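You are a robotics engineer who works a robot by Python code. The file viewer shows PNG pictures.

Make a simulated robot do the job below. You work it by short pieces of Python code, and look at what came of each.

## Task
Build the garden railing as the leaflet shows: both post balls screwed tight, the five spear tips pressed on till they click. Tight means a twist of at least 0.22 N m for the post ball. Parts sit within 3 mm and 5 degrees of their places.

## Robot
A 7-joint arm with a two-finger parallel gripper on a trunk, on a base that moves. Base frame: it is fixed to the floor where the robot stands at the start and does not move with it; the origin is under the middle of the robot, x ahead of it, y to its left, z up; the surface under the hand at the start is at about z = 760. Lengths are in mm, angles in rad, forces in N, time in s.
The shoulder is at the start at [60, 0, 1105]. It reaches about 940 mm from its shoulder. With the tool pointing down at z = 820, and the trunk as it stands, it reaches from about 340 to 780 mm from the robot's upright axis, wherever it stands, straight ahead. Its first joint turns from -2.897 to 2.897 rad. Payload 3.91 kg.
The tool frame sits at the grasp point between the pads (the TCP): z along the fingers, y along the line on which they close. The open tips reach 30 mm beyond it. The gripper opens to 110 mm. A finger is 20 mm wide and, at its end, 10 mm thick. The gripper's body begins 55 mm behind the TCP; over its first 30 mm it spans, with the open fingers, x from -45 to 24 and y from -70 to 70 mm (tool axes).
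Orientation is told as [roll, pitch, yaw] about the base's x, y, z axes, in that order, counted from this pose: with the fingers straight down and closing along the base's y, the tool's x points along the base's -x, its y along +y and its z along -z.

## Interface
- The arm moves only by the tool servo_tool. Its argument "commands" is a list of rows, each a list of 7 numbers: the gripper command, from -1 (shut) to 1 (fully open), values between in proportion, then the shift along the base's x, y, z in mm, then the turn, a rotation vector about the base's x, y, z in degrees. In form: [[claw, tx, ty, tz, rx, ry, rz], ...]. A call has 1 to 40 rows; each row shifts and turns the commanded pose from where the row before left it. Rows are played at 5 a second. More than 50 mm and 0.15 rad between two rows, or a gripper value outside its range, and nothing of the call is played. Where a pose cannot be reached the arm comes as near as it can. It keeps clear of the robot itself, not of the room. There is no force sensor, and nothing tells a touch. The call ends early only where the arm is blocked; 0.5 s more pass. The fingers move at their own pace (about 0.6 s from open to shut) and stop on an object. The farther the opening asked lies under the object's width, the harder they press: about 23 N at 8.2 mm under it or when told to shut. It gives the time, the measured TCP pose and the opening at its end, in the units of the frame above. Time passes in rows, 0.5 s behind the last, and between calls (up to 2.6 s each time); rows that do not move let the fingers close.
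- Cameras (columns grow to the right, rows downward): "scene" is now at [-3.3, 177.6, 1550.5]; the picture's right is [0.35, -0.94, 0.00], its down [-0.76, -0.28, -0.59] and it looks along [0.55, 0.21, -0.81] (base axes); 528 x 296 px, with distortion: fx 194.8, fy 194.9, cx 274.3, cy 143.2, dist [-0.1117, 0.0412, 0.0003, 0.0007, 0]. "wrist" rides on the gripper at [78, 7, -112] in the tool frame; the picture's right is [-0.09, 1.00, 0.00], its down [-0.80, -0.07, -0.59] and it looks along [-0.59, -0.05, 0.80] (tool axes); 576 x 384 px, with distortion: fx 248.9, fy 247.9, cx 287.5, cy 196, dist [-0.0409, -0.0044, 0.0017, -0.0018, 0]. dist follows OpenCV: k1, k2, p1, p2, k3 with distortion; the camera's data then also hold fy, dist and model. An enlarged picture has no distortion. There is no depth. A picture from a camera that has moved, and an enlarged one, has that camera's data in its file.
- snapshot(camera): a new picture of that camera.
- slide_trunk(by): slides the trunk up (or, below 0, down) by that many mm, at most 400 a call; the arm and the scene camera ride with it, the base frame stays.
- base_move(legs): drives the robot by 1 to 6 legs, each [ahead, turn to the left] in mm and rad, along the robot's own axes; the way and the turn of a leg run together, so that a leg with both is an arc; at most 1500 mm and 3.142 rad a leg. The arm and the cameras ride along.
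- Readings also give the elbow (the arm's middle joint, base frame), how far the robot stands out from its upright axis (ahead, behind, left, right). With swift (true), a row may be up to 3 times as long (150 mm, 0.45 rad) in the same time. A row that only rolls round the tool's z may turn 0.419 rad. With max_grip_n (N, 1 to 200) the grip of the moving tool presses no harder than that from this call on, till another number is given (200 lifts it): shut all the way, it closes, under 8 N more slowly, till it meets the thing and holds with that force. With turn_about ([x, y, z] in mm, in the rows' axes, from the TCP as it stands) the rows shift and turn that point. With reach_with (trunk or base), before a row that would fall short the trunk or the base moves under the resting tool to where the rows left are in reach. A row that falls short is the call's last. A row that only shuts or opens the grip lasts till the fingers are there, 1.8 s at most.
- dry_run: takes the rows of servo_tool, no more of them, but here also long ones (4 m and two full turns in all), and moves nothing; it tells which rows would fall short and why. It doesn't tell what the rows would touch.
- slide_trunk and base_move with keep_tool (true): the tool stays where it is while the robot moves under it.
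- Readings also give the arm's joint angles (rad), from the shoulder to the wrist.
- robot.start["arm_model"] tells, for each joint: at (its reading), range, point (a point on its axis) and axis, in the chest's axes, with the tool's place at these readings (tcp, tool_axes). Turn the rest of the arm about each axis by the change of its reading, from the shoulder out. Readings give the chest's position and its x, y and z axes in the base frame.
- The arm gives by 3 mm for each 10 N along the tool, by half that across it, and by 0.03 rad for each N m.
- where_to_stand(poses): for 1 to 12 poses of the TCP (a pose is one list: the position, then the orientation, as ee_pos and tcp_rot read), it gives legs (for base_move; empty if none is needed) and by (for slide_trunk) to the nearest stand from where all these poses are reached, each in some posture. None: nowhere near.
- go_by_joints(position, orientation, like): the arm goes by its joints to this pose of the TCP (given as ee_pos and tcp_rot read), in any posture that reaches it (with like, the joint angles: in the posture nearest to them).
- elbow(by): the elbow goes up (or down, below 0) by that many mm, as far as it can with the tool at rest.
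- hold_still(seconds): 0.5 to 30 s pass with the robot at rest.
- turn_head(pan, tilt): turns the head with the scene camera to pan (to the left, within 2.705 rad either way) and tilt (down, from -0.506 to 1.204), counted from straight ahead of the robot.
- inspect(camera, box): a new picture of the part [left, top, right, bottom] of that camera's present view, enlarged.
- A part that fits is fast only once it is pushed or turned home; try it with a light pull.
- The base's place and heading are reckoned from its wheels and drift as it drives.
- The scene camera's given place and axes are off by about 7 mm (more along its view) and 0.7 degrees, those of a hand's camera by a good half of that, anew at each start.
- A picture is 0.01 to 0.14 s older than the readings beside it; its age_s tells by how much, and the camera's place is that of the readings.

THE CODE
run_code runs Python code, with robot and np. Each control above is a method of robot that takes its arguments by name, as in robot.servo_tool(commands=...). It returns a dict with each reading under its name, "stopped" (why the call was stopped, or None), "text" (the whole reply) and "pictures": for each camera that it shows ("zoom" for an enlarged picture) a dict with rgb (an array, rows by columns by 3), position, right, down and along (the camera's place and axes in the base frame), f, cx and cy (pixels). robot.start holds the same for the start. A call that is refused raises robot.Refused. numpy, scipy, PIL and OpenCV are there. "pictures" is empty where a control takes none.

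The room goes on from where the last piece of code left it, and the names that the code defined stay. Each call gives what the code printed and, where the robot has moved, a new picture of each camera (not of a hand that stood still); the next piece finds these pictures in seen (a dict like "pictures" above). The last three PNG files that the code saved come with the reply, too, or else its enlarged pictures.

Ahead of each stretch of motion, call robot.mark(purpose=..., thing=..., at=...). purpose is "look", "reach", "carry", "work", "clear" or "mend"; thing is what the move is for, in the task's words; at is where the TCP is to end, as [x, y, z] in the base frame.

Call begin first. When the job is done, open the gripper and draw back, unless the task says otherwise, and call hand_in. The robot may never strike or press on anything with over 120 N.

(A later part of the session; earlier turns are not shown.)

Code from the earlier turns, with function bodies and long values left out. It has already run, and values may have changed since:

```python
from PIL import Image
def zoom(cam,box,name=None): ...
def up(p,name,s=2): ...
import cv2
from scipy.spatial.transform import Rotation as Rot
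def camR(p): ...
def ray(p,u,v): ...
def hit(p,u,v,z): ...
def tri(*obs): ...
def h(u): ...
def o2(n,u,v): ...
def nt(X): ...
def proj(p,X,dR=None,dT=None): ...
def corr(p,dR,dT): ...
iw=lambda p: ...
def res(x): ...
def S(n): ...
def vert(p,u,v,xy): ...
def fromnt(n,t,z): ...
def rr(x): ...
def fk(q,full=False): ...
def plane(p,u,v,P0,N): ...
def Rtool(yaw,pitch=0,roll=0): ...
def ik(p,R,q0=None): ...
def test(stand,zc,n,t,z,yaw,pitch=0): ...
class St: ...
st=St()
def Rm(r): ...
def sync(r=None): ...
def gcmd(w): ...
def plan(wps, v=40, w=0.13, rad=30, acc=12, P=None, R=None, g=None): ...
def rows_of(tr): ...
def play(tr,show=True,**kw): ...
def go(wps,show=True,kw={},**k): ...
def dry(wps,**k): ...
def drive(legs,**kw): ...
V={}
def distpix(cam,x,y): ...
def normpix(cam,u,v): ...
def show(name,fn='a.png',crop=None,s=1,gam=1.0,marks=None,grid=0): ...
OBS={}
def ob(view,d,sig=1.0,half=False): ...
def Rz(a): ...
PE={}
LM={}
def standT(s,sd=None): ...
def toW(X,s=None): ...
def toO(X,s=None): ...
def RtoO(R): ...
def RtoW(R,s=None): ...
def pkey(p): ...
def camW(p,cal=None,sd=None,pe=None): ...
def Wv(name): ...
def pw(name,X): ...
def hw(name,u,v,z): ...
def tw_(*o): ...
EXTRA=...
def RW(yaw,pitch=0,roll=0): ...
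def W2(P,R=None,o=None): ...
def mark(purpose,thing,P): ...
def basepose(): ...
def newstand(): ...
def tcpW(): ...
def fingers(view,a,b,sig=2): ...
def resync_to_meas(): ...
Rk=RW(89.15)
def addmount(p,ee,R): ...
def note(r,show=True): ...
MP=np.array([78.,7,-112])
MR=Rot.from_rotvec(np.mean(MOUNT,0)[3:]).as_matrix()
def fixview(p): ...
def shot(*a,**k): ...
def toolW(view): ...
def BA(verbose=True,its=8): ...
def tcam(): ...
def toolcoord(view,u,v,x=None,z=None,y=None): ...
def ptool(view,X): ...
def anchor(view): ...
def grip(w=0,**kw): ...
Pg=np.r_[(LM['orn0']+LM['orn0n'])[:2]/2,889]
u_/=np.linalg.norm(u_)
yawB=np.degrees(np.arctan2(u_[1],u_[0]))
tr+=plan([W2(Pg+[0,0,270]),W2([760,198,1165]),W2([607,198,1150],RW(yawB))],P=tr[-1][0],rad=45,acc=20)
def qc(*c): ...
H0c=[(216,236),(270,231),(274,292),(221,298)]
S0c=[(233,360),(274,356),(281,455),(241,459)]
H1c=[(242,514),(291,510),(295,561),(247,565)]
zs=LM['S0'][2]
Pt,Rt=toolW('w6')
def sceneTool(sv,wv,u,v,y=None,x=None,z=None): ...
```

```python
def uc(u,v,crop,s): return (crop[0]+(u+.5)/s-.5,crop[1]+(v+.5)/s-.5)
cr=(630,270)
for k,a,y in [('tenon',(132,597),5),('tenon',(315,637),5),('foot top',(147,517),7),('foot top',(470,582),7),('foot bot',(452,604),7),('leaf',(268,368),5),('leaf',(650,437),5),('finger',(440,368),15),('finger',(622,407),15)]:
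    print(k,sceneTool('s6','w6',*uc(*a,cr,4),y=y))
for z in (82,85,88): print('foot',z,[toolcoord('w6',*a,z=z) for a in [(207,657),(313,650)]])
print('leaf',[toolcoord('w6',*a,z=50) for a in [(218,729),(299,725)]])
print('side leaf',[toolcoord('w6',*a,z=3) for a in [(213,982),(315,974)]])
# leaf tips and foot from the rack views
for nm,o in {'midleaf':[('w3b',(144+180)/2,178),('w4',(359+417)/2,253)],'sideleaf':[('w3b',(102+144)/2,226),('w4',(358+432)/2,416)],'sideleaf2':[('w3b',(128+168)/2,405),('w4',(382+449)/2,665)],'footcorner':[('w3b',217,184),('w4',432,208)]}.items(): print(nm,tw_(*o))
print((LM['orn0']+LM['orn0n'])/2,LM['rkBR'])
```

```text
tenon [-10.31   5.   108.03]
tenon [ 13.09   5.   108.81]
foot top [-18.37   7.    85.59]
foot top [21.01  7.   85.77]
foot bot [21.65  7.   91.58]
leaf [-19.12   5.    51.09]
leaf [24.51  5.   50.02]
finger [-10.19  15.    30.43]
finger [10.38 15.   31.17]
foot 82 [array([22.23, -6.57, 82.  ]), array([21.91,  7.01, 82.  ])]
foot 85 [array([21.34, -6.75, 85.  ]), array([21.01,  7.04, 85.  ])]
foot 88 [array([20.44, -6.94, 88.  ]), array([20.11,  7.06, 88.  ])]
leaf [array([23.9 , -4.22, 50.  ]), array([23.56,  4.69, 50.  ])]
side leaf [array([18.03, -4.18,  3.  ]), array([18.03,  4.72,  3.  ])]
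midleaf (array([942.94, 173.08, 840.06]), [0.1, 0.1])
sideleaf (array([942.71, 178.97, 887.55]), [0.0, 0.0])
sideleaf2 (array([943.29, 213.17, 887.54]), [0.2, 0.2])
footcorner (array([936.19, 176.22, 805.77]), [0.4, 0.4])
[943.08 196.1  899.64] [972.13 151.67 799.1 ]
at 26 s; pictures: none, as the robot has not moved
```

```python
from scipy.ndimage import map_coordinates,gaussian_filter
def grads(view,sg=1.2):
    p=V[view]
    if p.get('_sg')!=sg:
        g=np.sqrt(p['rgb'].astype(np.float32)+4);p['_sg']=sg
        p['_gx']=[gaussian_filter(g[...,c],sg,order=(0,1)) for c in range(3)];p['_gy']=[gaussian_filter(g[...,c],sg,order=(1,0)) for c in range(3)]
    return p['_gx'],p['_gy']
def contour_pts(poly,closed=True,step=2.0,trim=0.0):
    poly=np.array(poly,float);Ps=[];Ns=[];c=poly.mean(0);n=len(poly)
    for i in range(n if closed else n-1):
        a,b=poly[i],poly[(i+1)%n];L=np.linalg.norm(b-a);m=max(1,int(L/step));s=trim+(1-2*trim)*(np.arange(m)+.5)/m
        nr=np.array([b[1]-a[1],a[0]-b[0]])/max(L,1e-9)
        if nr@((a+b)/2-c)<0: nr=-nr
        Ps.append(a+np.outer(s,b-a));Ns.append(np.tile(nr,(m,1)))
    return np.vstack(Ps),np.vstack(Ns)
def escore(view,Pp,Nn,pol,sh):
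    gx,gy=grads(view);Q=Pp[None]+sh[:,None];co=[Q[...,1],Q[...,0]]
    d=np.array([map_coordinates(gx[c],co,order=1)*Nn[:,0]+map_coordinates(gy[c],co,order=1)*Nn[:,1] for c in range(3)])
    d=pol*d.mean(0) if pol else np.sqrt((d**2).mean(0))
    return (np.sign(d)*np.sqrt(np.abs(d)+.01)).mean(1)
def tmatch(view,Pp,Nn,pol=1,R=20):
    g=np.arange(-R,R+1.);sh=np.stack(np.meshgrid(g,g),-1).reshape(-1,2);s=escore(view,Pp,Nn,pol,sh);b=sh[s.argmax()]
    g=np.arange(-1,1.01,.1);sh=b+np.stack(np.meshgrid(g,g),-1).reshape(-1,2);s=escore(view,Pp,Nn,pol,sh);return sh[s.argmax()],s.max()
def rect3(c,u,a,b):
    u=np.array([u[0],u[1],0.]);v=np.array([-u[1],u[0],0]);return np.array([c+u*a/2*i+v*b/2*j for i,j in[(-1,-1),(1,-1),(1,1),(-1,1)]])
def circ3(c,d,n=32): a=np.arange(n)*2*np.pi/n;return np.array(c)+np.c_[np.cos(a),np.sin(a),0*a]*d/2
def baxis(): u=LM['H4']-LM['H0'];return u/np.linalg.norm(u)
SHAPE={}
for i in range(5): SHAPE['H%d'%i]=lambda c:rect3(c,baxis(),14.5,14.5)
for i in range(4): SHAPE['S%d'%i]=lambda c:rect3(c,baxis(),25.5,11.6)
def auto(view,names,R=20,sig=0.7,pol=1,rec=True):
    out=[];H_,W_=V[view]['rgb'].shape[:2]
    for k in names:
        poly=pw(view,SHAPE[k](LM[k]))
        if poly.min()<0 or poly[:,0].max()>W_ or poly[:,1].max()>H_: continue
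        sh,sc=tmatch(view,*contour_pts(poly,trim=.1 if len(poly)==4 else 0),pol,R);out.append(np.vstack([poly,poly[:1]])+sh)
        if rec: ob(view,{k:pw(view,LM[k])+sh},sig)
        print(' ',k,sh.round(1),round(sc,2),end='')
    print();return out
HS=['H0','S0','H1','S1','H2','S2','H3','S3','H4']
for v_,ks in [('s1',HS),('w1',HS[:7]),('w2',HS),('w3c',HS),('s3',HS[:6]),('s6',HS),('w6',HS[:3]),('z_base0',HS)]: auto(v_,ks,R=4,sig=.5)
BA()
for k in HS: print(k,LM[k])
u_=baxis();yawB=np.degrees(np.arctan2(u_[1],u_[0]));RB=RW(yawB);print(yawB)
ten=np.array([1.3,0.15,108.4])
anchor('w6')
Pi=LM['S0']-RB@ten
r=go([W2(Pi+[0,0,6],RB)],v=40,acc=12)
shot('w7','wrist',[240,5,336,165]);m=auto('w7',['H0']);show('w7','a.png',marks=m)
shot('s7','scene',[315,150,403,215]);show('s7','b.png',s=2,gam=.8)
```

```text
H0 [ 0.1 -0.3] 1.14  S0 [ 0.1 -0.3] 1.11  H1 [ 0.1 -0.4] 1.13  S1 [-0.2 -0.4] 1.1  H2 [-0.2 -0.3] 1.14  S2 [ 0.2 -0.3] 1.14  H3 [-0.1 -0.1] 1.11  S3 [-0.1 -0.1] 1.15  H4 [-0.2 -0.1] 1.1
  H0 [-0.2  0.6] 1.22  S0 [-0.4  0.6] 1.24  H1 [-0.2  0.7] 1.2  S1 [-0.2  0.6] 1.2  H2 [-0.6  0.4] 1.18  S2 [-0.5  0.6] 1.21  H3 [-0.5  0.1] 1.25
  H0 [-0.2 -0.2] 1.42  S0 [-0.3 -0.1] 1.43  H1 [-0.5  0.2] 1.47  S1 [-0.5  0.3] 1.49  H2 [-0.6  0.2] 1.46  S2 [-0.6  0.3] 1.48  H3 [-0.5  0.4] 1.43  S3 [-0.4  0.3] 1.43  H4 [-0.3  0.1] 1.28
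  H0 [-0.8  0.4] 1.26  S0 [-0.7  0.3] 1.31  H1 [-1.1  0.5] 1.24  S1 [-0.9  0.4] 1.28  H2 [-0.8  0.2] 1.26  S2 [-0.8  0.3] 1.29  H3 [-0.6  0.4] 1.25  S3 [-0.6  0.4] 1.3  H4 [-0.4  0.1] 1.22
  H0 [-0.6 -0.4] 1.12  S0 [-0.4 -0.3] 1.06  H1 [-0.6 -0.6] 1.1  S1 [-0.9 -0.6] 1.04  H2 [-0.8 -0.6] 1.08  S2 [-0.8 -0.6] 1.01
  H0 [-0.1 -0.1] 1.14  S0 [-0.2 -0.1] 1.12  H1 [-0.5 -0.3] 1.12  S1 [-0.4 -0.2] 1.12  H2 [-0.1 -0.1] 1.12  S2 [-0.2 -0.2] 1.14  H3 [-0.3 -0. ] 1.1  S3 [-0.5 -0.1] 1.15  H4 [-0.2 -0. ] 1.11
  H0 [-0.4 -0.2] 1.18  S0 [-0.8 -0.2] 1.21  H1 [-1.2  0.4] 1.28
  H0 [-0.  -0.1] 1.17  S0 [-0.2 -0. ] 1.12  H1 [-0.1 -0.1] 1.15  S1 [-0.1 -0. ] 1.12  H2 [-0.  -0.1] 1.13  S2 [-0.2 -0. ] 1.15  H3 [-0.4 -0. ] 1.13  S3 [-0.4 -0. ] 1.15  H4 [-0.1 -0.1] 1.13
scene [-1.02  0.23  0.09] [3.62 2.44 7.14] +- [0.09 0.11 0.14] [1.85 1.58 2.05]
wrist [-0.04 -0.01  0.04] [-1.6  -1.36 -1.59] +- [0.07 0.11 0.13] [0.39 0.33 0.78]
stand 3 [-2.7   3.94] 0.64 rms {'w3b': 0.9, 'w3c': 0.5, 's3': 1.3, 'w4': 2.0, 's6': 0.6, 'w6': 0.2}
big [(('s3', 'lfTR'), [-2.8, -2.9]), (('w4', 'tool0'), [-3.1, -2.3])]
H0 [471.68 160.41 790.53]
S0 [467.04 195.29 790.53]
H1 [462.35 230.18 790.52]
S1 [457.62 265.09 790.51]
H2 [452.92 299.98 790.51]
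S2 [448.23 334.78 790.52]
H3 [443.54 369.65 790.51]
S3 [438.85 404.59 790.51]
H4 [434.22 439.49 790.52]
97.64420455997173
t 28.7 stop None ee [364.6, 349.7, 903.9] rot [0.002, 0.003, 2.08] open 9.6 
  q [0.227, 0.616, 0.066, 2.398, -0.311, 0.136, -1.571] base [-17.6, 257.0, 0.373] chest [-18.5, 260.9, 1163.8]
  meas-cmd [ 0.03 -0.43 -1.03] [-0.21  0.02  0.2 ]
  H0 [-0.8  3. ] 0.96
at 29 s; pictures: scene, wrist, a.png, b.png
```

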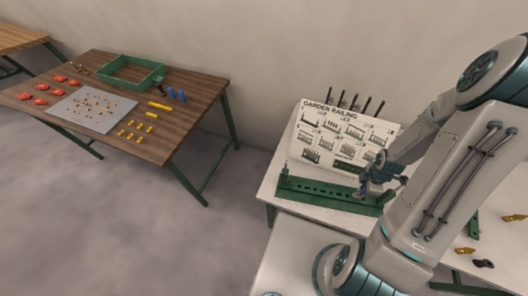

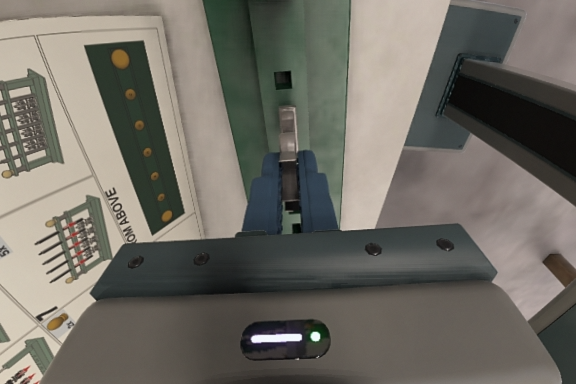

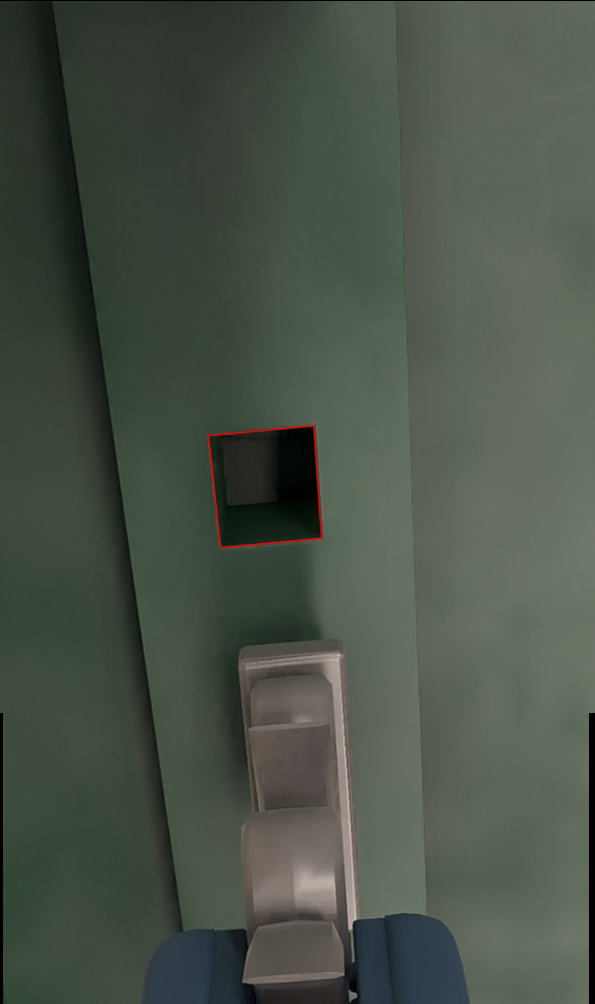

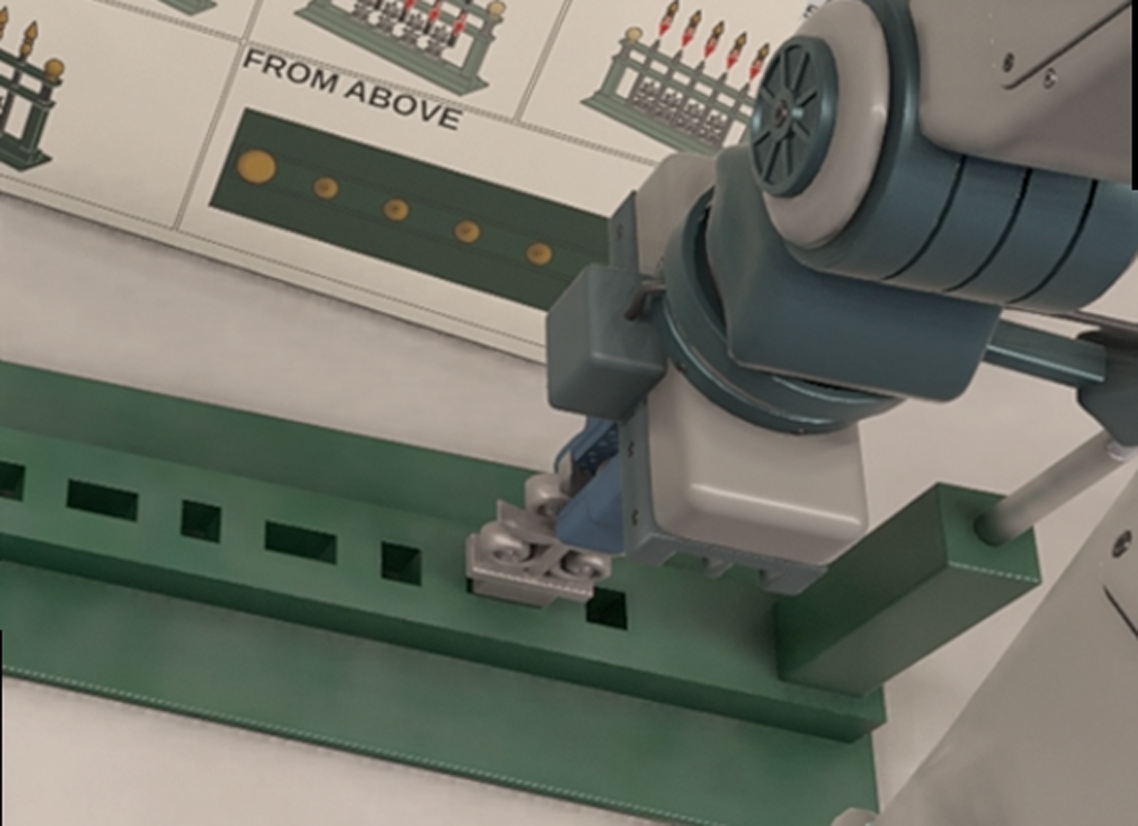

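```python
auto('s7',['H1','S1','H2','S2'],R=5,sig=.5)
BA(False)
Pt,Rt=toolW('w7');print('tenon - slot',Pt+Rt@ten-LM['S0'],'rot err',np.degrees(Rot.from_matrix(Rt@RB.T).as_rotvec()),'true-cmd',Pt-toW(st.P))
def tbox(Pt,Rt,c,a,b): q=rect3(np.array(c,float),[1,0],a,b);q=Pt+q@Rt.T;return np.vstack([q,q[:1]])
cl=lambda q:np.vstack([q,q[:1]])
m=[pw('s7',tbox(Pt,Rt,ten,23.5,10)),pw('s7',tbox(Pt,Rt,[1.3,.15,85.6],40,14)),pw('s7',cl(SHAPE['S0'](LM['S0'])))]
c=pw('s7',LM['S0']);a=show('s7',None,crop=(c[0]-60,c[1]-50,c[0]+70,c[1]+35),s=5,gam=.7);b=show('s7',None,crop=(c[0]-60,c[1]-50,c[0]+70,c[1]+35),s=5,gam=.7,marks=m);Image.fromarray(np.hstack([a,b])).save('a.png')
```

```text
H1 [-0.1  0.2] 1.06  S1 [-0.1  0.1] 1.1  H2 [-0.2  0.2] 1.1  S2 [-0.3 -0. ] 1.14
tenon - slot [-2.3  -1.11  5.37] rot err [-0.2   0.13  0.21] true-cmd [-2.01 -0.53 -0.52]
at 29 s; pictures: a.png
```

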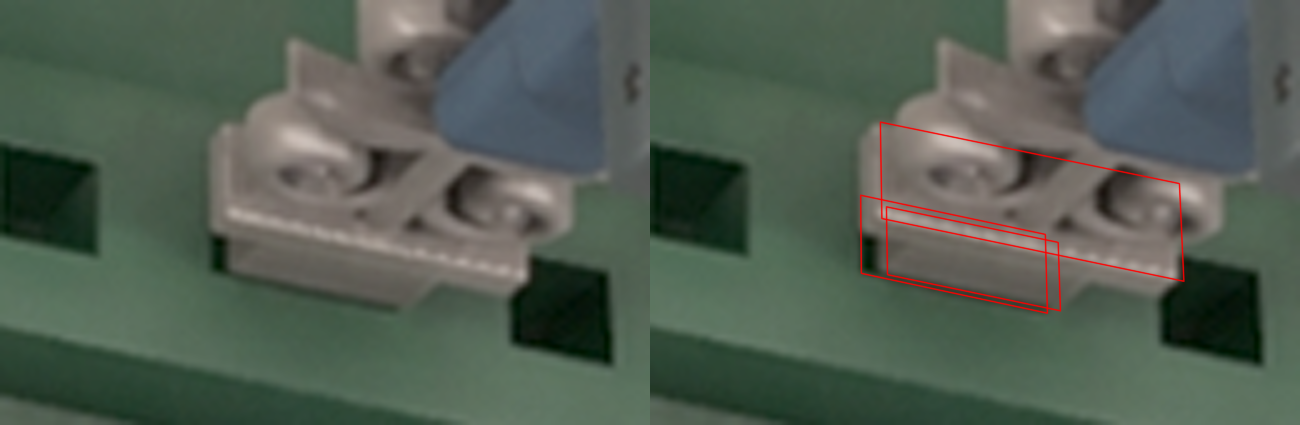

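```python
def camtool(r=None):
    p=(r or st.r)['pictures']['wrist'];U,_,Vt=np.linalg.svd(camR(p));R=U@Vt@MR.T;return toW(np.array(p['position'])-R@MP),RtoW(R)
anchor('w7')
Pi=LM['S0']-RB@ten
r=go([W2(Pi+[0,-0.3,1.5],RB)],v=4,acc=3)
shot('w8','wrist',[240,50,336,114]);m=auto('w8',['H0']);BA(False,3)
Pt,Rt=toolW('w8');print('tenon - slot',Pt+Rt@ten-LM['S0'],'rot err',np.degrees(Rot.from_matrix(Rt@RB.T).as_rotvec()),'true-cmd',Pt-toW(st.P),'camread-cmd',camtool()[0]-toW(st.P))
def pair(view,c,m,w=(60,50,70,35),s=5,fn='a.png',gam=.7):
    cr=(c[0]-w[0],c[1]-w[1],c[0]+w[2],c[1]+w[3]);Image.fromarray(np.hstack([show(view,None,crop=cr,s=s,gam=gam),show(view,None,crop=cr,s=s,gam=gam,marks=m)])).save(fn)
shot('s8','scene',[315,165,403,214]);auto('s8',['H1','S1','H2','S2'],R=5,sig=.5)
m=[pw('s8',tbox(Pt,Rt,ten,23.5,10)),pw('s8',tbox(Pt,Rt,[1.3,.15,85.6],40,14))]
pair('s8',pw('s8',LM['S0']),m)
```

```text
t 29.3 stop None ee [365.0, 351.3, 902.5] rot [-0.007, 0.001, 2.072] open 9.6 
  q [0.223, 0.627, 0.065, 2.395, -0.305, 0.12, -1.566] base [-17.6, 257.0, 0.373] chest [-18.9, 259.2, 1161.9]
  meas-cmd [0.35 1.25 1.96] [ 0.14 -0.38 -0.26]
  H0 [-9.6  5.3] 0.93
Traceback (most recent call last):
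  File "code32", line 8, in <module>
    Pt,Rt=toolW('w8');print('tenon - slot',Pt+Rt@ten-LM['S0'],'rot err',np.degrees(Rot.from_matrix(Rt@RB.T).as_rotvec()),'true-cmd',Pt-toW(st.P),'camread-cmd',camtool()[0]-toW(st.P))
                                                                                                                                                               ~~~~~~~^^
  File "code32", line 3, in camtool
    p=(r or st.r)['pictures']['wrist'];U,_,Vt=np.linalg.svd(camR(p));R=U@Vt@MR.T;return toW(np.array(p['position'])-R@MP),RtoW(R)
      ~~~~~~~~~~~~~~~~~~~~~~~^^^^^^^^^
KeyError: 'wrist'
at 29 s; pictures: scene, wrist, 149_zoom.png
```

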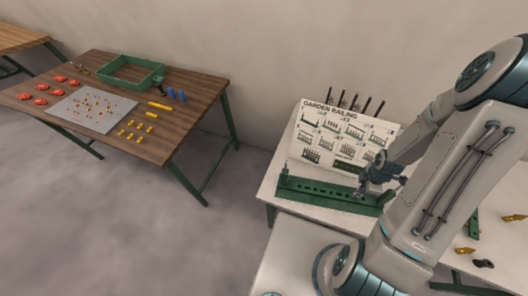

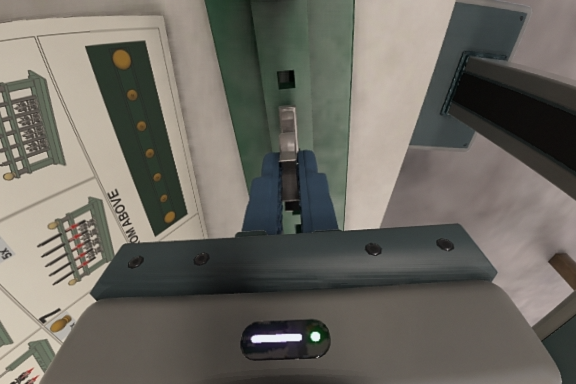

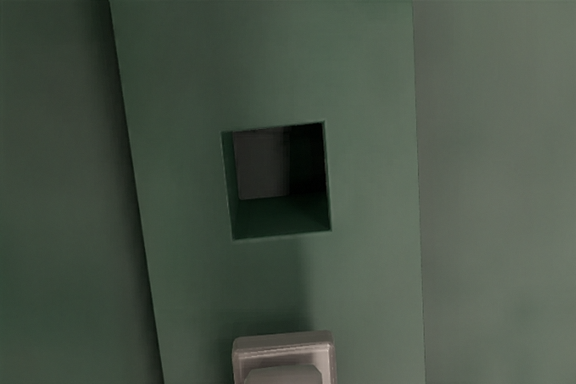

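```python
def report(view,tp,target,Rdes):
    Pt,Rt=toolW(view);e=Pt+Rt@tp-target
    print('part - target',e,'rot err',np.degrees(Rot.from_matrix(Rt@Rdes.T).as_rotvec()),'true-cmd',Pt-toW(st.P),'PE',PE[pkey(V[view])][3:]);return Pt,Rt
Pt,Rt=report('w8',ten,LM['S0'],RB)
def pair(view,c,m,w=(60,50,70,35),s=5,fn='a.png',gam=.7):
    cr=(c[0]-w[0],c[1]-w[1],c[0]+w[2],c[1]+w[3]);Image.fromarray(np.hstack([show(view,None,crop=cr,s=s,gam=gam),show(view,None,crop=cr,s=s,gam=gam,marks=m)])).save(fn)
shot('s8','scene',[315,165,403,214]);auto('s8',['H1','S1','H2','S2'],R=6,sig=.5);BA(False,4)
Pt,Rt=report('w8',ten,LM['S0'],RB)
m=[pw('s8',tbox(Pt,Rt,ten,23.5,10)),pw('s8',tbox(Pt,Rt,[1.3,.15,85.6],40,14))]
pair('s8',pw('s8',LM['S0']),m)
```

```text
part - target [0.68 0.34 1.25] rot err [ 0.03 -0.39 -0.32] true-cmd [ 0.4   0.82 -0.09] PE [-0.49 -0.57 -0.07]
  H1 [0.4 0.6] 1.05  S1 [0.3 0.4] 1.11  H2 [0.2 0.4] 1.1  S2 [0.1 0.3] 1.14
part - target [0.68 0.35 1.2 ] rot err [ 0.03 -0.39 -0.31] true-cmd [ 0.39  0.82 -0.09] PE [-0.5  -0.57 -0.07]
at 29 s; pictures: a.png
```

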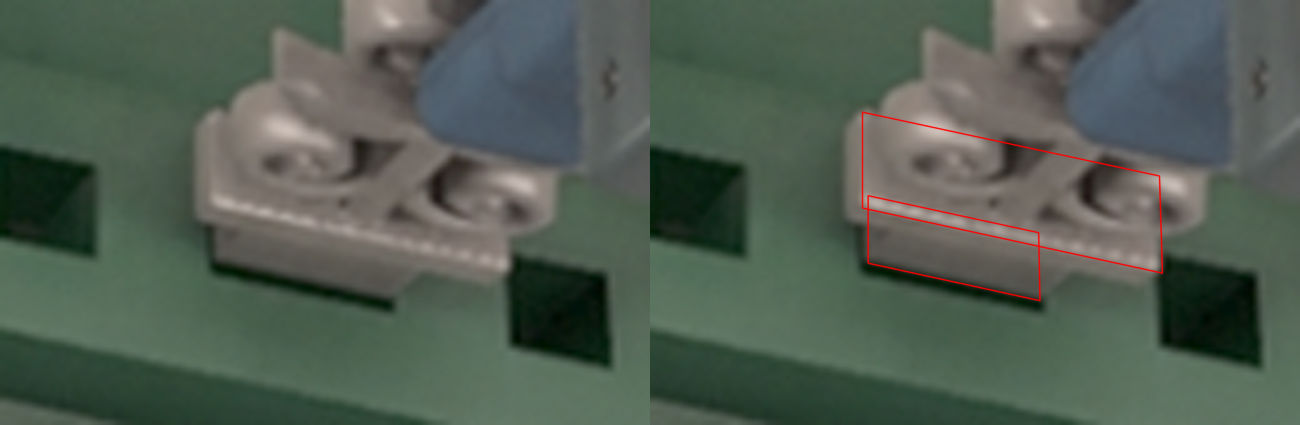

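```python
def rel(d,**k):
    return go([(st.P+RtoO(np.eye(3))@np.array(d,float),None,None)],**k)
tr=plan([(st.P+RtoO(np.eye(3))@[-.55,-.5,0],)],v=3,acc=3);tr+=plan([(tr[-1][0]+[0,0,-7],)],P=tr[-1][0],v=2.5,acc=2)
r=play(tr)
shot('w9','wrist',[240,50,336,114]);m=auto('w9',['H0']);BA(False,4)
Pt,Rt=report('w9',ten,LM['S0'],RB)
shot('s9','scene',[315,165,403,214]);auto('s9',['H1','S1','H2','S2'],R=6,sig=.5);BA(False,4)
m=[pw('s9',tbox(Pt,Rt,[1.3,.15,85.6],40,14))]
pair('s9',pw('s9',LM['S0']),m)
```

```text
t 30.5 stop None ee [365.8, 352.8, 894.9] rot [0.0, 0.001, 2.072] open 9.6 
  q [0.215, 0.648, 0.056, 2.384, -0.309, 0.115, -1.562] base [-17.7, 257.0, 0.373] chest [-19.2, 259.1, 1161.9]
  meas-cmd [1.48 3.41 1.36] [-0.05 -0.03 -0.26]
  H0 [ 6.5 -4.7] 0.93
part - target [ 0.54  0.08 -4.66] rot err [-0.06 -0.03 -0.17] true-cmd [1.25 1.08 0.94] PE [0.34 0.51 0.07]
  H1 [-0.3  0.2] 1.07  S1 [0.3 0.3] 1.11  H2 [0.1 0.2] 1.1  S2 [-0.   0.2] 1.14
at 31 s; pictures: scene, wrist, a.png
```

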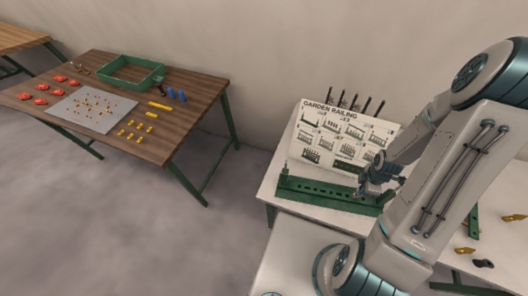

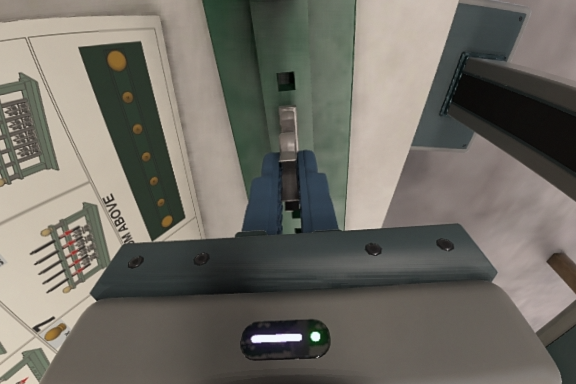

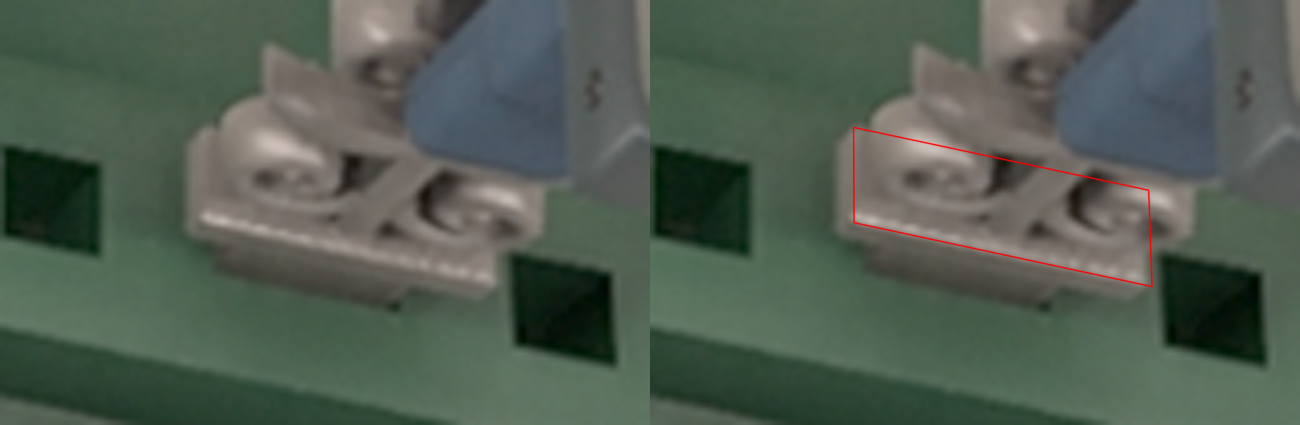

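```python
mark('work','first ornament',LM['S0']+[0,0,91.6])
r=rel([0,0,-15.5],v=6,acc=4)
shot('w10','wrist',[240,50,336,114]);m=auto('w10',['H0']);BA(False,4)
Pt,Rt=report('w10',ten,LM['S0'],RB)
shot('s10','scene',[315,165,403,214]);auto('s10',['H1','S1','H2','S2'],R=6,sig=.5);BA(False,4)
m=[pw('s10',cl(rect3(LM['S0']+[0,0,6],baxis(),40,14)))]
pair('s10',pw('s10',LM['S0']),m)
```

```text
t 31.5 stop None ee [365.7, 352.4, 883.5] rot [0.0, 0.001, 2.072] open 9.7 
  q [0.197, 0.684, 0.038, 2.374, -0.312, 0.087, -1.553] base [-17.7, 257.0, 0.373] chest [-18.0, 260.1, 1162.7]
  meas-cmd [1.38 3.01 5.46] [-0.05 -0.03 -0.26]
  H0 [-0.7  2.3] 0.9
part - target [  0.83   0.3  -16.39] rot err [-0.11 -0.08 -0.31] true-cmd [1.47 1.44 4.76] PE [ 0.02 -0.18 -0.04]
  H1 [-0.2 -0. ] 1.07  S1 [-0.2 -0. ] 1.1  H2 [-0.   0.1] 1.1  S2 [-0.2 -0.1] 1.14
at 32 s; pictures: scene, wrist, a.png
```

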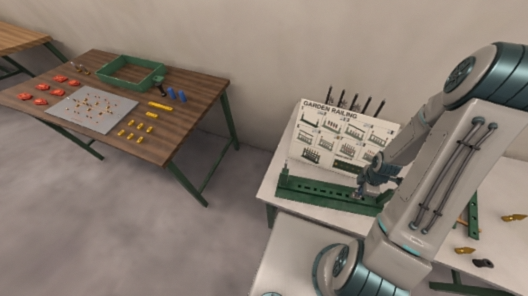

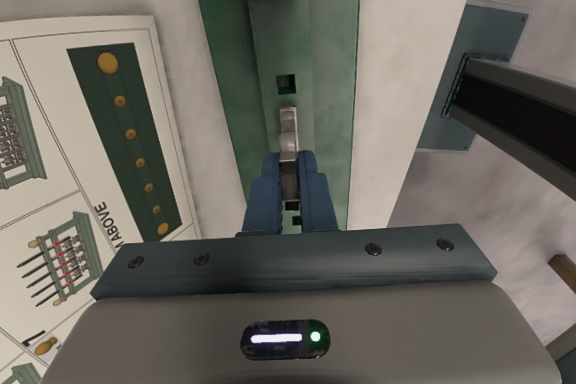

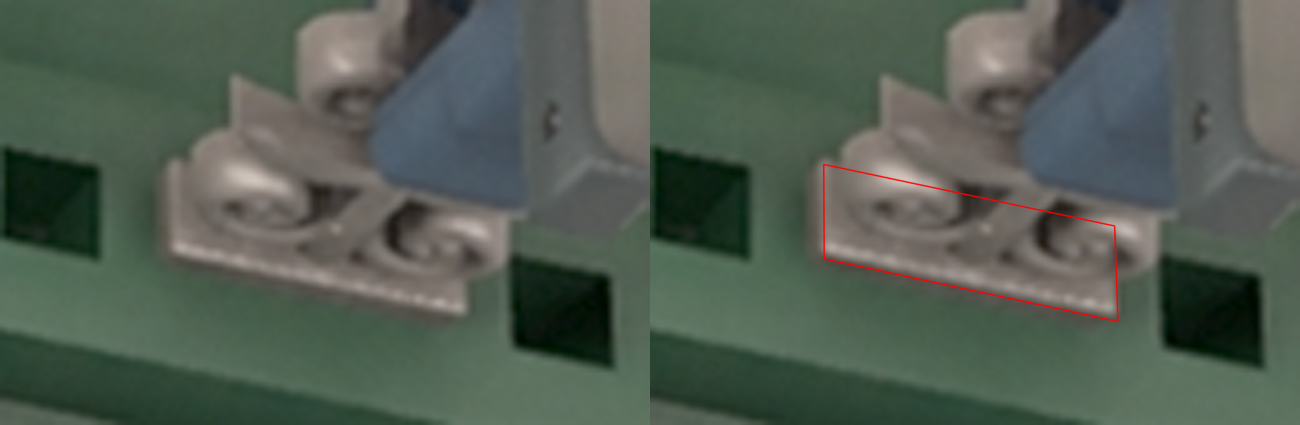

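```python
def release_up(w,dz_relax=0):
    # opening rows that also take off the press
    p=st.P+[0,0,dz_relax];return [(p,st.R,gcmd(w)),(p,st.R,gcmd(w))]
def chain(tr,wps,**k): return tr+plan(wps,P=tr[-1][0],R=tr[-1][1],g=tr[-1][2],**k)
def ornc(i):
    return LM['orn%d'%i]-5*np.array([np.sin(np.radians(89.15)),-np.cos(np.radians(89.15)),0])
mark('clear','first ornament',LM['S0']+[0,0,200])
P0=toW(st.P);tr=chain(release_up(36,3),[W2(P0+[0,0,130])],acc=15);tr=tr[:-2]
play(tr,False) if False else None
tr=chain(release_up(36,3),[W2(P0+[0,0,200]),W2([600,250,1120]),W2([780,271,1115],Rk)],rad=50,acc=18)
n1=7
robot.mark(purpose='reach',thing='second ornament',at=[float(x) for x in toO(np.r_[ornc(1)[:2],889])])
print(robot.dry_run(commands=rows_of(tr))['text'])
r=play(tr)
p_,a_=basepose();r=drive([[float(216-p_[0]),0]]);newstand();print(tcpW()[0])
shot('w11','wrist',[215,5,365,150],sc=4)
m=[pw('w11',LM[k]) for k in ['rkBR','rkFR','bar0','bar1','bar2','bar3','bar4','orn1','orn2','orn3']];show('w11','a.png',marks=m)
```

```text
every row is in reach
t 35.4 stop None ee [630.6, 535.8, 1114.0] rot [-0.006, -0.006, 1.927] open 35.4 
  q [0.126, 0.826, 0.302, 1.094, -0.227, 1.246, -1.398] base [-17.6, 257.0, 0.373] chest [-18.8, 260.5, 1161.1]
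  meas-cmd [ 1.61  1.98 -1.  ] [ 0.44 -0.2  -0.07]
t 37.0 stop None ee [757.1, 587.6, 1114.8] rot [-0.001, -0.001, 1.928] open 35.4 
  q [0.122, 0.829, 0.3, 1.089, -0.23, 1.253, -1.396] base [104.0, 307.3, 0.372] chest [109.4, 310.6, 1163.4]
stand 4 [208.58 250.91] -0.01
[ 918.89  274.52 1114.8 ]
at 37 s; pictures: scene, wrist, a.png
```

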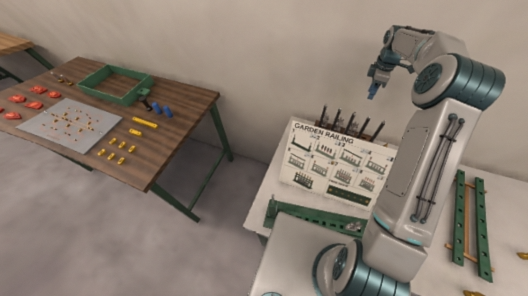

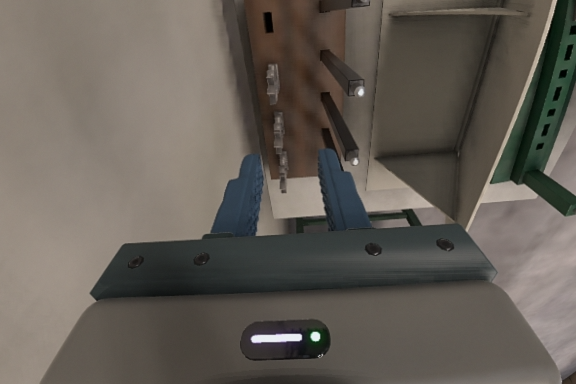

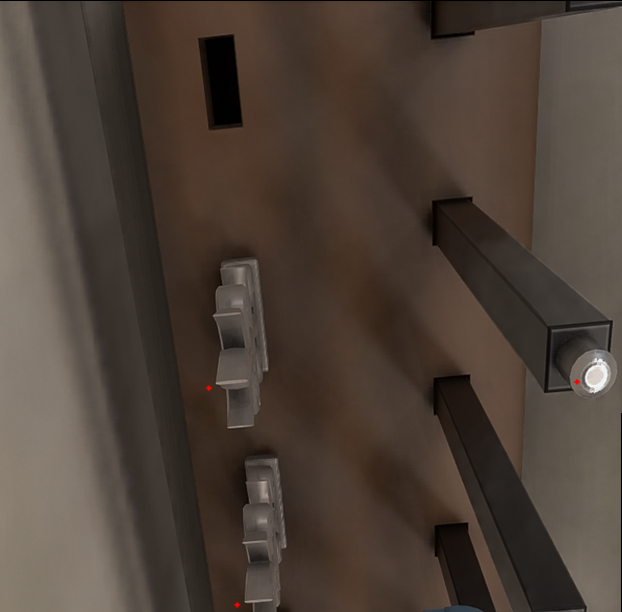

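```python
ob('w11',dict(orn1=(216,383),orn1n=(247,381),bar1=(595,374),orn2=(245,601),rs0=qc((198,38),(233,35),(243,126),(209,130))),1.0)
LM['rs0']=hw('w11',*OBS['rs0']['w11'][:2],LM['rkFR'][2]);EXTRA[-1][0].extend(['rs0','rs1','rs2','rs3'])
BA();print(LM['rs0'],ornc(1),ornc(2),ornc(3))
Pt,Rt=anchor('w11');print(Pt)
Pg=np.r_[ornc(1)[:2],889]
r=go([W2(Pg+[0,0,190],Rk),W2(Pg+[0,0,55],Rk)],acc=15)
shot('w12','wrist',[245,15,335,235],sc=4)
m=[pw('w12',LM[k]) for k in ['rs0','orn1','orn1n','orn2','orn3']];show('w12','a.png',marks=m)
```

```text
scene [-1.    0.23  0.1 ] [3.79 2.28 7.64] +- [0.09 0.11 0.13] [1.79 1.51 1.87]
wrist [-0.05 -0.02  0.05] [-1.53 -1.39 -1.55] +- [0.07 0.1  0.12] [0.38 0.33 0.77]
stand 4 [0.25 5.09] 0.71 rms {'s8': 0.1, 'w9': 0.1, 's9': 0.2, 'w10': 0.0, 's10': 0.1, 'w11': 0.4}
big []
[942.72 195.65 799.46] [943.68 269.98 899.69] [944.85 344.08 899.64] [943.92 418.38 899.78]
[ 921.36  272.26 1113.61]
t 38.9 stop None ee [777.1, 593.1, 944.7] rot [-0.001, -0.001, 1.928] open 35.4 
  q [0.099, 1.094, 0.262, 1.068, -0.272, 1.009, -1.382] base [104.1, 307.3, 0.372] chest [108.9, 310.4, 1163.4]
  meas-cmd [-2.26  2.83  0.7 ] [ 0.07 -0.03  0.06]
at 39 s; pictures: scene, wrist, a.png
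```

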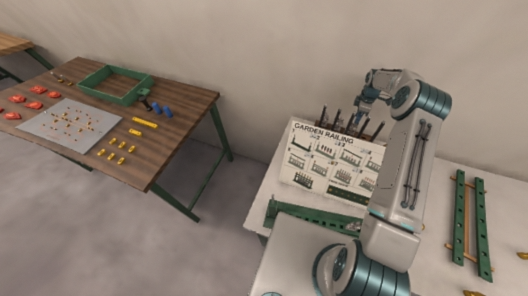

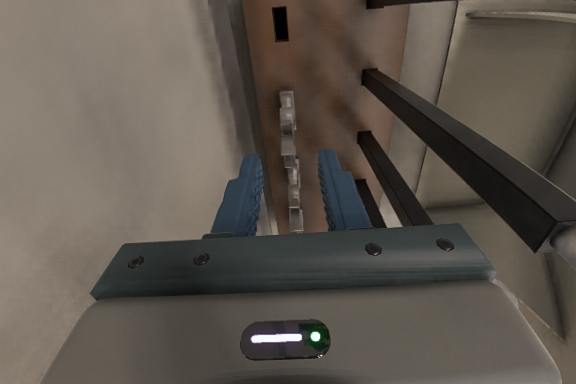

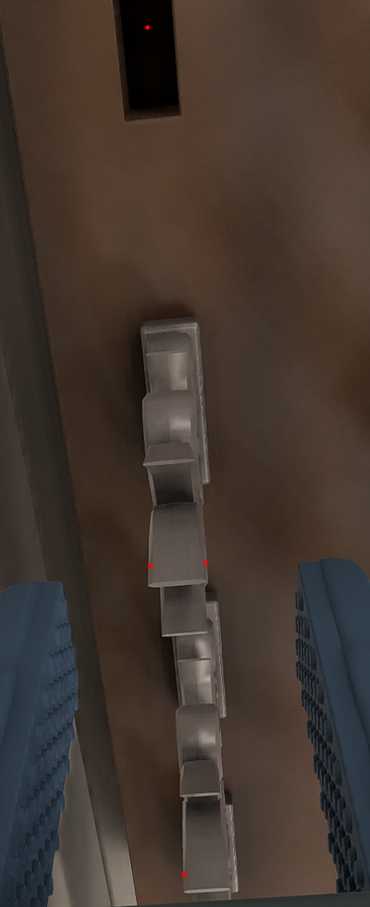

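```python
PSIG=np.array([.0015]*3+[1.4,1.4,.8])
ob('w12',dict(orn1=(149,586),orn1n=(207,583),orn2=(184,891)),1.0)
BA();Pt,Rt=toolW('w12');print(Pt,toW(st.P),ornc(1),PE[pkey(V['w12'])])
m=[pw('w12',cl(rect3(LM['rs0'],[0.0148,1],25.5,11.6)))]+[pw('w12',LM[k]) for k in ['orn1','orn1n','orn2']];show('w12','a.png',marks=m)
```

```text
scene [-0.99  0.22  0.09] [4.64 2.37 8.41] +- [0.09 0.12 0.14] [2.07 1.67 2.08]
wrist [-0.06 -0.03  0.03] [-1.54 -1.4  -1.58] +- [0.07 0.12 0.14] [0.4  0.33 0.81]
stand 4 [-1.02  3.36] 0.67 rms {'w9': 0.0, 's9': 0.2, 'w10': 0.0, 's10': 0.1, 'w11': 0.5, 'w12': 0.7}
big []
[941.92 269.79 944.51] [942.43 267.72 944.  ] [942.69 269.24 900.48] [-0.   -0.    0.    0.43 -1.39 -0.88]
at 39 s; pictures: a.png
```

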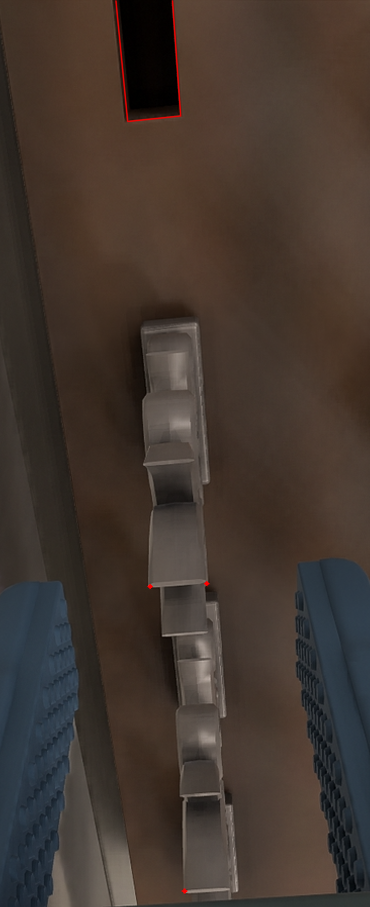

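```python
def orn_pick(i,view,name):
    anchor(view);c=ornc(i);Pg=c-[0,0,9.5]
    tr=plan([W2(Pg,Rk,26)],v=25,acc=10);tr.append((tr[-1][0],tr[-1][1],-1.0));r=play(tr)
    if not 8.5<r['opening']<11: print('BAD GRIP');return False
    S_=LM['S%d'%i];mark('carry',name,S_+[0,0,92])
    tr=plan([W2(Pg+[0,0,30])],v=15,acc=8)
    tl=min(Pg[1],360)
    tr=chain(tr,[W2([Pg[0],tl,1160]),W2([760,(tl+S_[1])/2,1165]),W2([S_[0]+138,S_[1],1150],RW(yawB))],rad=45,acc=20)
    tx=robot.dry_run(commands=rows_of(tr))['text']
    if 'every row' not in tx: print(tx);return False
    r=play(tr);r=drive([[-138,0]]);newstand();print(tcpW()[0]);return True
def orn_top(tag,holes_s,holes_w):
    shot('s'+tag,'scene',[275,130,420,215]);shot('w'+tag,'wrist',[240,5,336,165])
    ms=auto('s'+tag,holes_s,R=14,sig=.5);mw=auto('w'+tag,holes_w,R=30,sig=.5);BA()
    return ms,mw
if orn_pick(1,'w12','second ornament'):
    ms,mw=orn_top('13',['H4','S3','H3','S2','H2'],['H1','S1','H2'])
    show('s13','a.png',marks=ms);show('w13','b.png',marks=mw)
```

```text
t 40.5 stop None ee [779.7, 591.8, 892.1] rot [0.001, -0.001, 1.928] open 9.9 
  q [0.096, 1.189, 0.25, 1.035, -0.284, 0.949, -1.386] base [104.1, 307.3, 0.372] chest [108.9, 310.4, 1163.4]
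  meas-cmd [0.65 0.02 1.12] [0.03 0.07 0.01]
t 44.8 stop None ee [461.3, 461.5, 1148.1] rot [0.0, 0.002, 2.075] open 9.9 
  q [0.333, -0.03, 0.363, 2.278, 0.012, 0.892, -1.677] base [104.1, 307.3, 0.372] chest [108.9, 310.4, 1163.4]
  meas-cmd [ 3.58  0.8  -1.9 ] [-0.1  -0.06 -0.06]
t 46.4 stop None ee [325.1, 409.2, 1147.9] rot [0.002, 0.001, 2.077] open 9.9 
  q [0.332, -0.03, 0.363, 2.279, 0.012, 0.892, -1.676] base [-27.4, 259.2, 0.378] chest [-23.9, 257.3, 1162.1]
stand 5 [ 70.51 252.35] 0.36
[ 453.42  264.05 1147.9 ]
  H4 [ 0.5 -0.1] 1.09  S3 [ 0.5 -0.1] 1.16  H3 [ 0.3 -0. ] 1.1  S2 [ 0.3 -0.1] 1.16  H2 [ 0.4 -0. ] 1.11
  H1 [ 0.4 -1.8] 1.17  S1 [-0.1 -1.9] 1.22  H2 [-0.2 -1.4] 1.31
scene [-0.99  0.23  0.1 ] [4.64 2.36 8.41] +- [0.09 0.12 0.14] [2.04 1.64 2.05]
wrist [-0.06 -0.03  0.03] [-1.54 -1.4  -1.57] +- [0.07 0.12 0.14] [0.39 0.33 0.81]
stand 5 [-1.05  1.51] 0.76 rms {'w10': 0.0, 's10': 0.1, 'w11': 0.5, 'w12': 0.7, 's13': 0.1, 'w13': 0.1}
big []
at 46 s; pictures: scene, wrist, a.png, b.png
```

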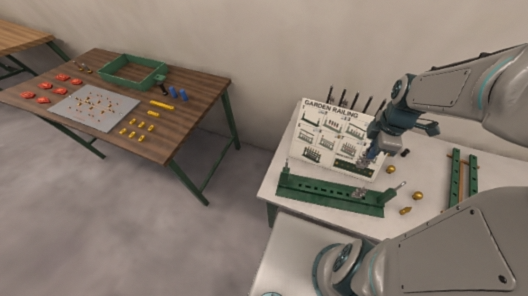

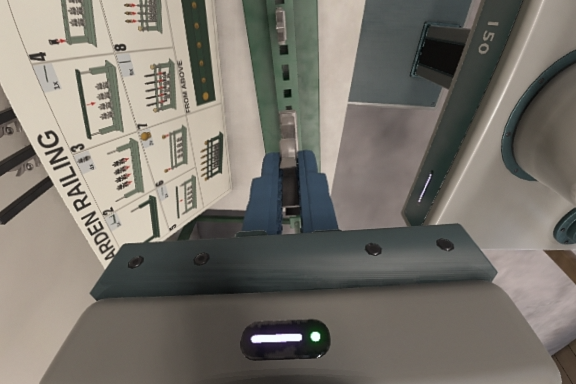

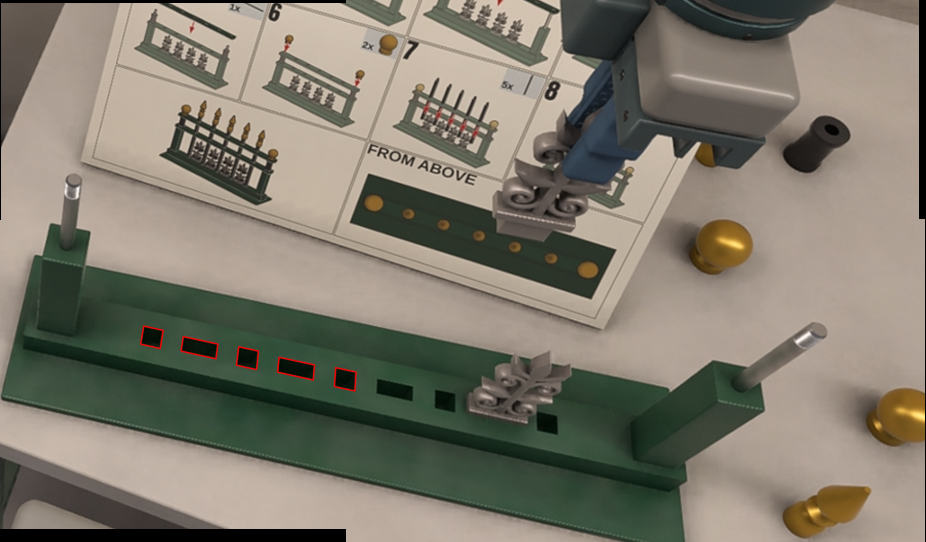

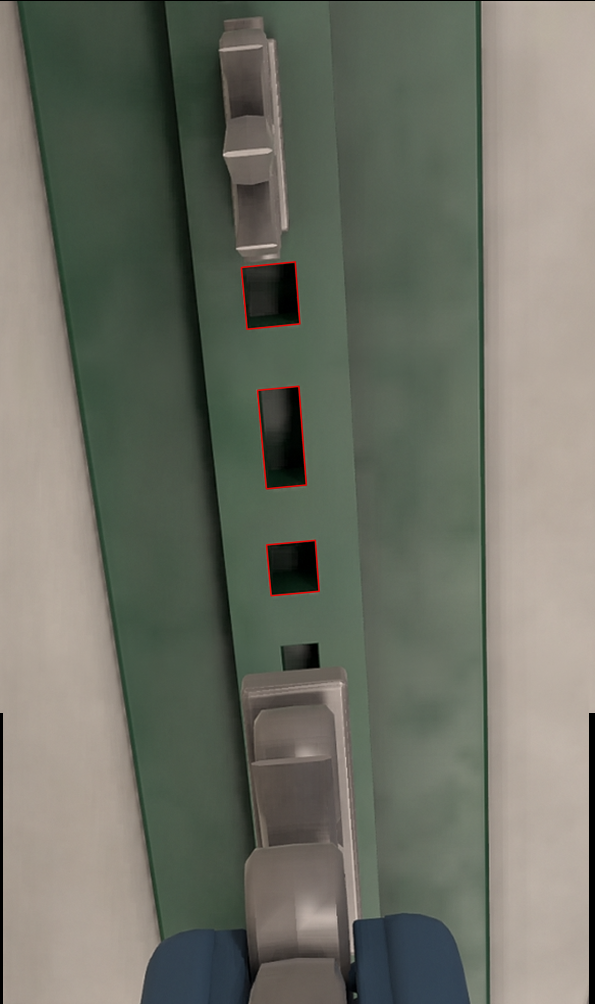

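```python
def patchshift(va,vb,box,R=45):
    A=V[va];B=V[vb];x0,y0,x1,y1=box;off=np.array([B['cx']-A['cx'],B['cy']-A['cy']])
    t=A['rgb'][y0:y1,x0:x1].astype(np.float32);X0=int(max(x0+off[0]-R,0));Y0=int(max(y0+off[1]-R,0));im=B['rgb'][Y0:int(y1+off[1]+R),X0:int(x1+off[0]+R)].astype(np.float32)
    s=cv2.matchTemplate(im,t,cv2.TM_CCOEFF_NORMED);j,i=np.unravel_index(s.argmax(),s.shape)
    f=lambda a,b,c:(a-c)/(2*(a-2*b+c))
    di=f(*s[j,i-1:i+2]) if 0<i<s.shape[1]-1 else 0;dj=f(*s[j-1:j+2,i]) if 0<j<s.shape[0]-1 else 0
    return np.array([X0+i+di-x0,Y0+j+dj-y0])-off,float(s.max())
ten0=np.array([0.9,0.15,108.4])
def orn_inhand(tag):
    wv,sv='w'+tag,'s'+tag
    d1,s1=patchshift('w7',wv,(228,625,358,700));d2,s2=patchshift('w7',wv,(238,790,350,835),R=60);print('shifts',d1,s1,d2,s2)
    Pt,Rt=toolW(wv);best=None
    f0=ten0+[20,0,-20];uv=ptool('w7',f0)+d1;g0=ten0+[17,0,-78];uv2=ptool('w7',g0)+d2
    res_=[]
    for dz in np.arange(-5,5.01,.25):
        F=toolcoord('w7',*uv,z=f0[2]+dz);c=ten0+(F-f0)
        segs=[[c+[-11.7,5,0],c+[11.7,5,0]],[c+[11.7,5,0],c+[11.7,5,-11]],[c+[20,7,-17],c+[14,7,-17]],[c+[20,7,-17],c+[20,7,-23]],[c+[-11.7,5,0],c+[-11.7,-5,0]],[c+[-20,7,-17],c+[-20,-7,-17]]]
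        pl=[pw(sv,Pt+np.array(s)@Rt.T) for s in segs];cp=[contour_pts(p,False,1.) for p in pl];Pp=np.vstack([a for a,b in cp]);Nn=np.vstack([b for a,b in cp])
        res_.append((escore(sv,Pp,Nn,0,np.zeros((1,2)))[0],dz,c,pl,Pp,Nn))
    sc,dz,c,pl,Pp,Nn=max(res_,key=lambda a:a[0]);G=toolcoord('w7',*uv2,z=g0[2]+dz)-g0
    print('tenon',c,'upper offset',G-(c-ten0),'scene residual',tmatch(sv,Pp,Nn,0,3)[0])
    pair(sv,pw(sv,Pt+Rt@c),pl,w=(50,55,70,15));return c
ten=orn_inhand('13')
```

```text
shifts [ 1.98 28.62] 0.8559082746505737 [ 3.19 35.53] 0.8948832154273987
tenon [ -2.45   0.12 107.15] upper offset [0.01 0.07 0.  ] scene residual [0.8 0.7]
at 46 s; pictures: a.png
```

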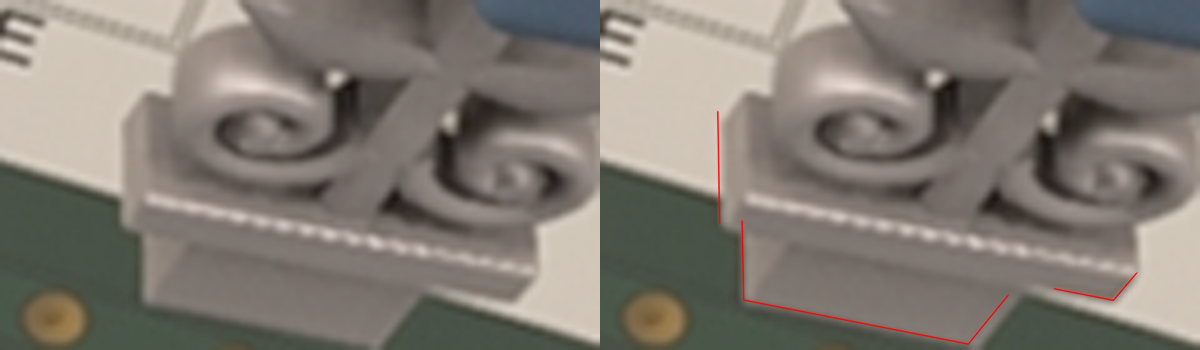

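```python
def orn_low(i,tag,view):
    global RB
    u_=baxis();RB=RW(np.degrees(np.arctan2(u_[1],u_[0])));anchor(view)
    Pi=LM['S%d'%i]-RB@ten
    go([W2(Pi+[0,0,140],RB),W2(Pi+[0,0,3],RB)],v=40,acc=10)
    return orn_chk(i,tag)
def orn_chk(i,tag):
    shot('w'+tag,'wrist',[240,50,336,114]);mw=auto('w'+tag,['H%d'%i],R=22)
    c=pw('s13',LM['S%d'%i]);u,v=distpix('scene',(c[0]-V['s13']['cx'])/V['s13']['f'],(c[1]-V['s13']['cy'])/V['s13']['f'])
    shot('s'+tag,'scene',[u-55,v-30,u+33,v+19]);auto('s'+tag,HS[2*i+3:],R=7,sig=.5);BA(False,4)
    Pt,Rt=report('w'+tag,ten,LM['S%d'%i],RB)
    m=[pw('s'+tag,tbox(Pt,Rt,ten,23.5,10)),pw('s'+tag,tbox(Pt,Rt,ten-[0,0,23],40,14))]
    pair('s'+tag,pw('s'+tag,LM['S%d'%i]),m,s=4);show('w'+tag,'b.png',marks=mw)
ten=ten+[.15,0,.15]
orn_low(1,'14','w13')
```

```text
t 48.7 stop None ee [330.6, 408.1, 900.9] rot [0.002, 0.001, 2.077] open 9.9 
  q [0.038, 0.621, 0.07, 2.419, -0.391, 0.112, -1.29] base [-27.4, 259.1, 0.378] chest [-23.5, 257.4, 1162.1]
  meas-cmd [ 0.05 -0.14 -1.11] [-0.11  0.07  0.15]
  H1 [ -7.3 -18.9] 0.62
  S2 [-0.1 -0.2] 1.14  H3 [-0.1 -0.1] 1.09  S3 [-0.  -0.1] 1.16  H4 [-0.1 -0. ] 1.1
part - target [-2.05 -0.92  1.44] rot err [-0.05  0.02  0.06] true-cmd [-1.54 -1.69 -1.68] PE [-1.07  1.07  0.1 ]
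at 49 s; pictures: scene, wrist, a.png, b.png
```

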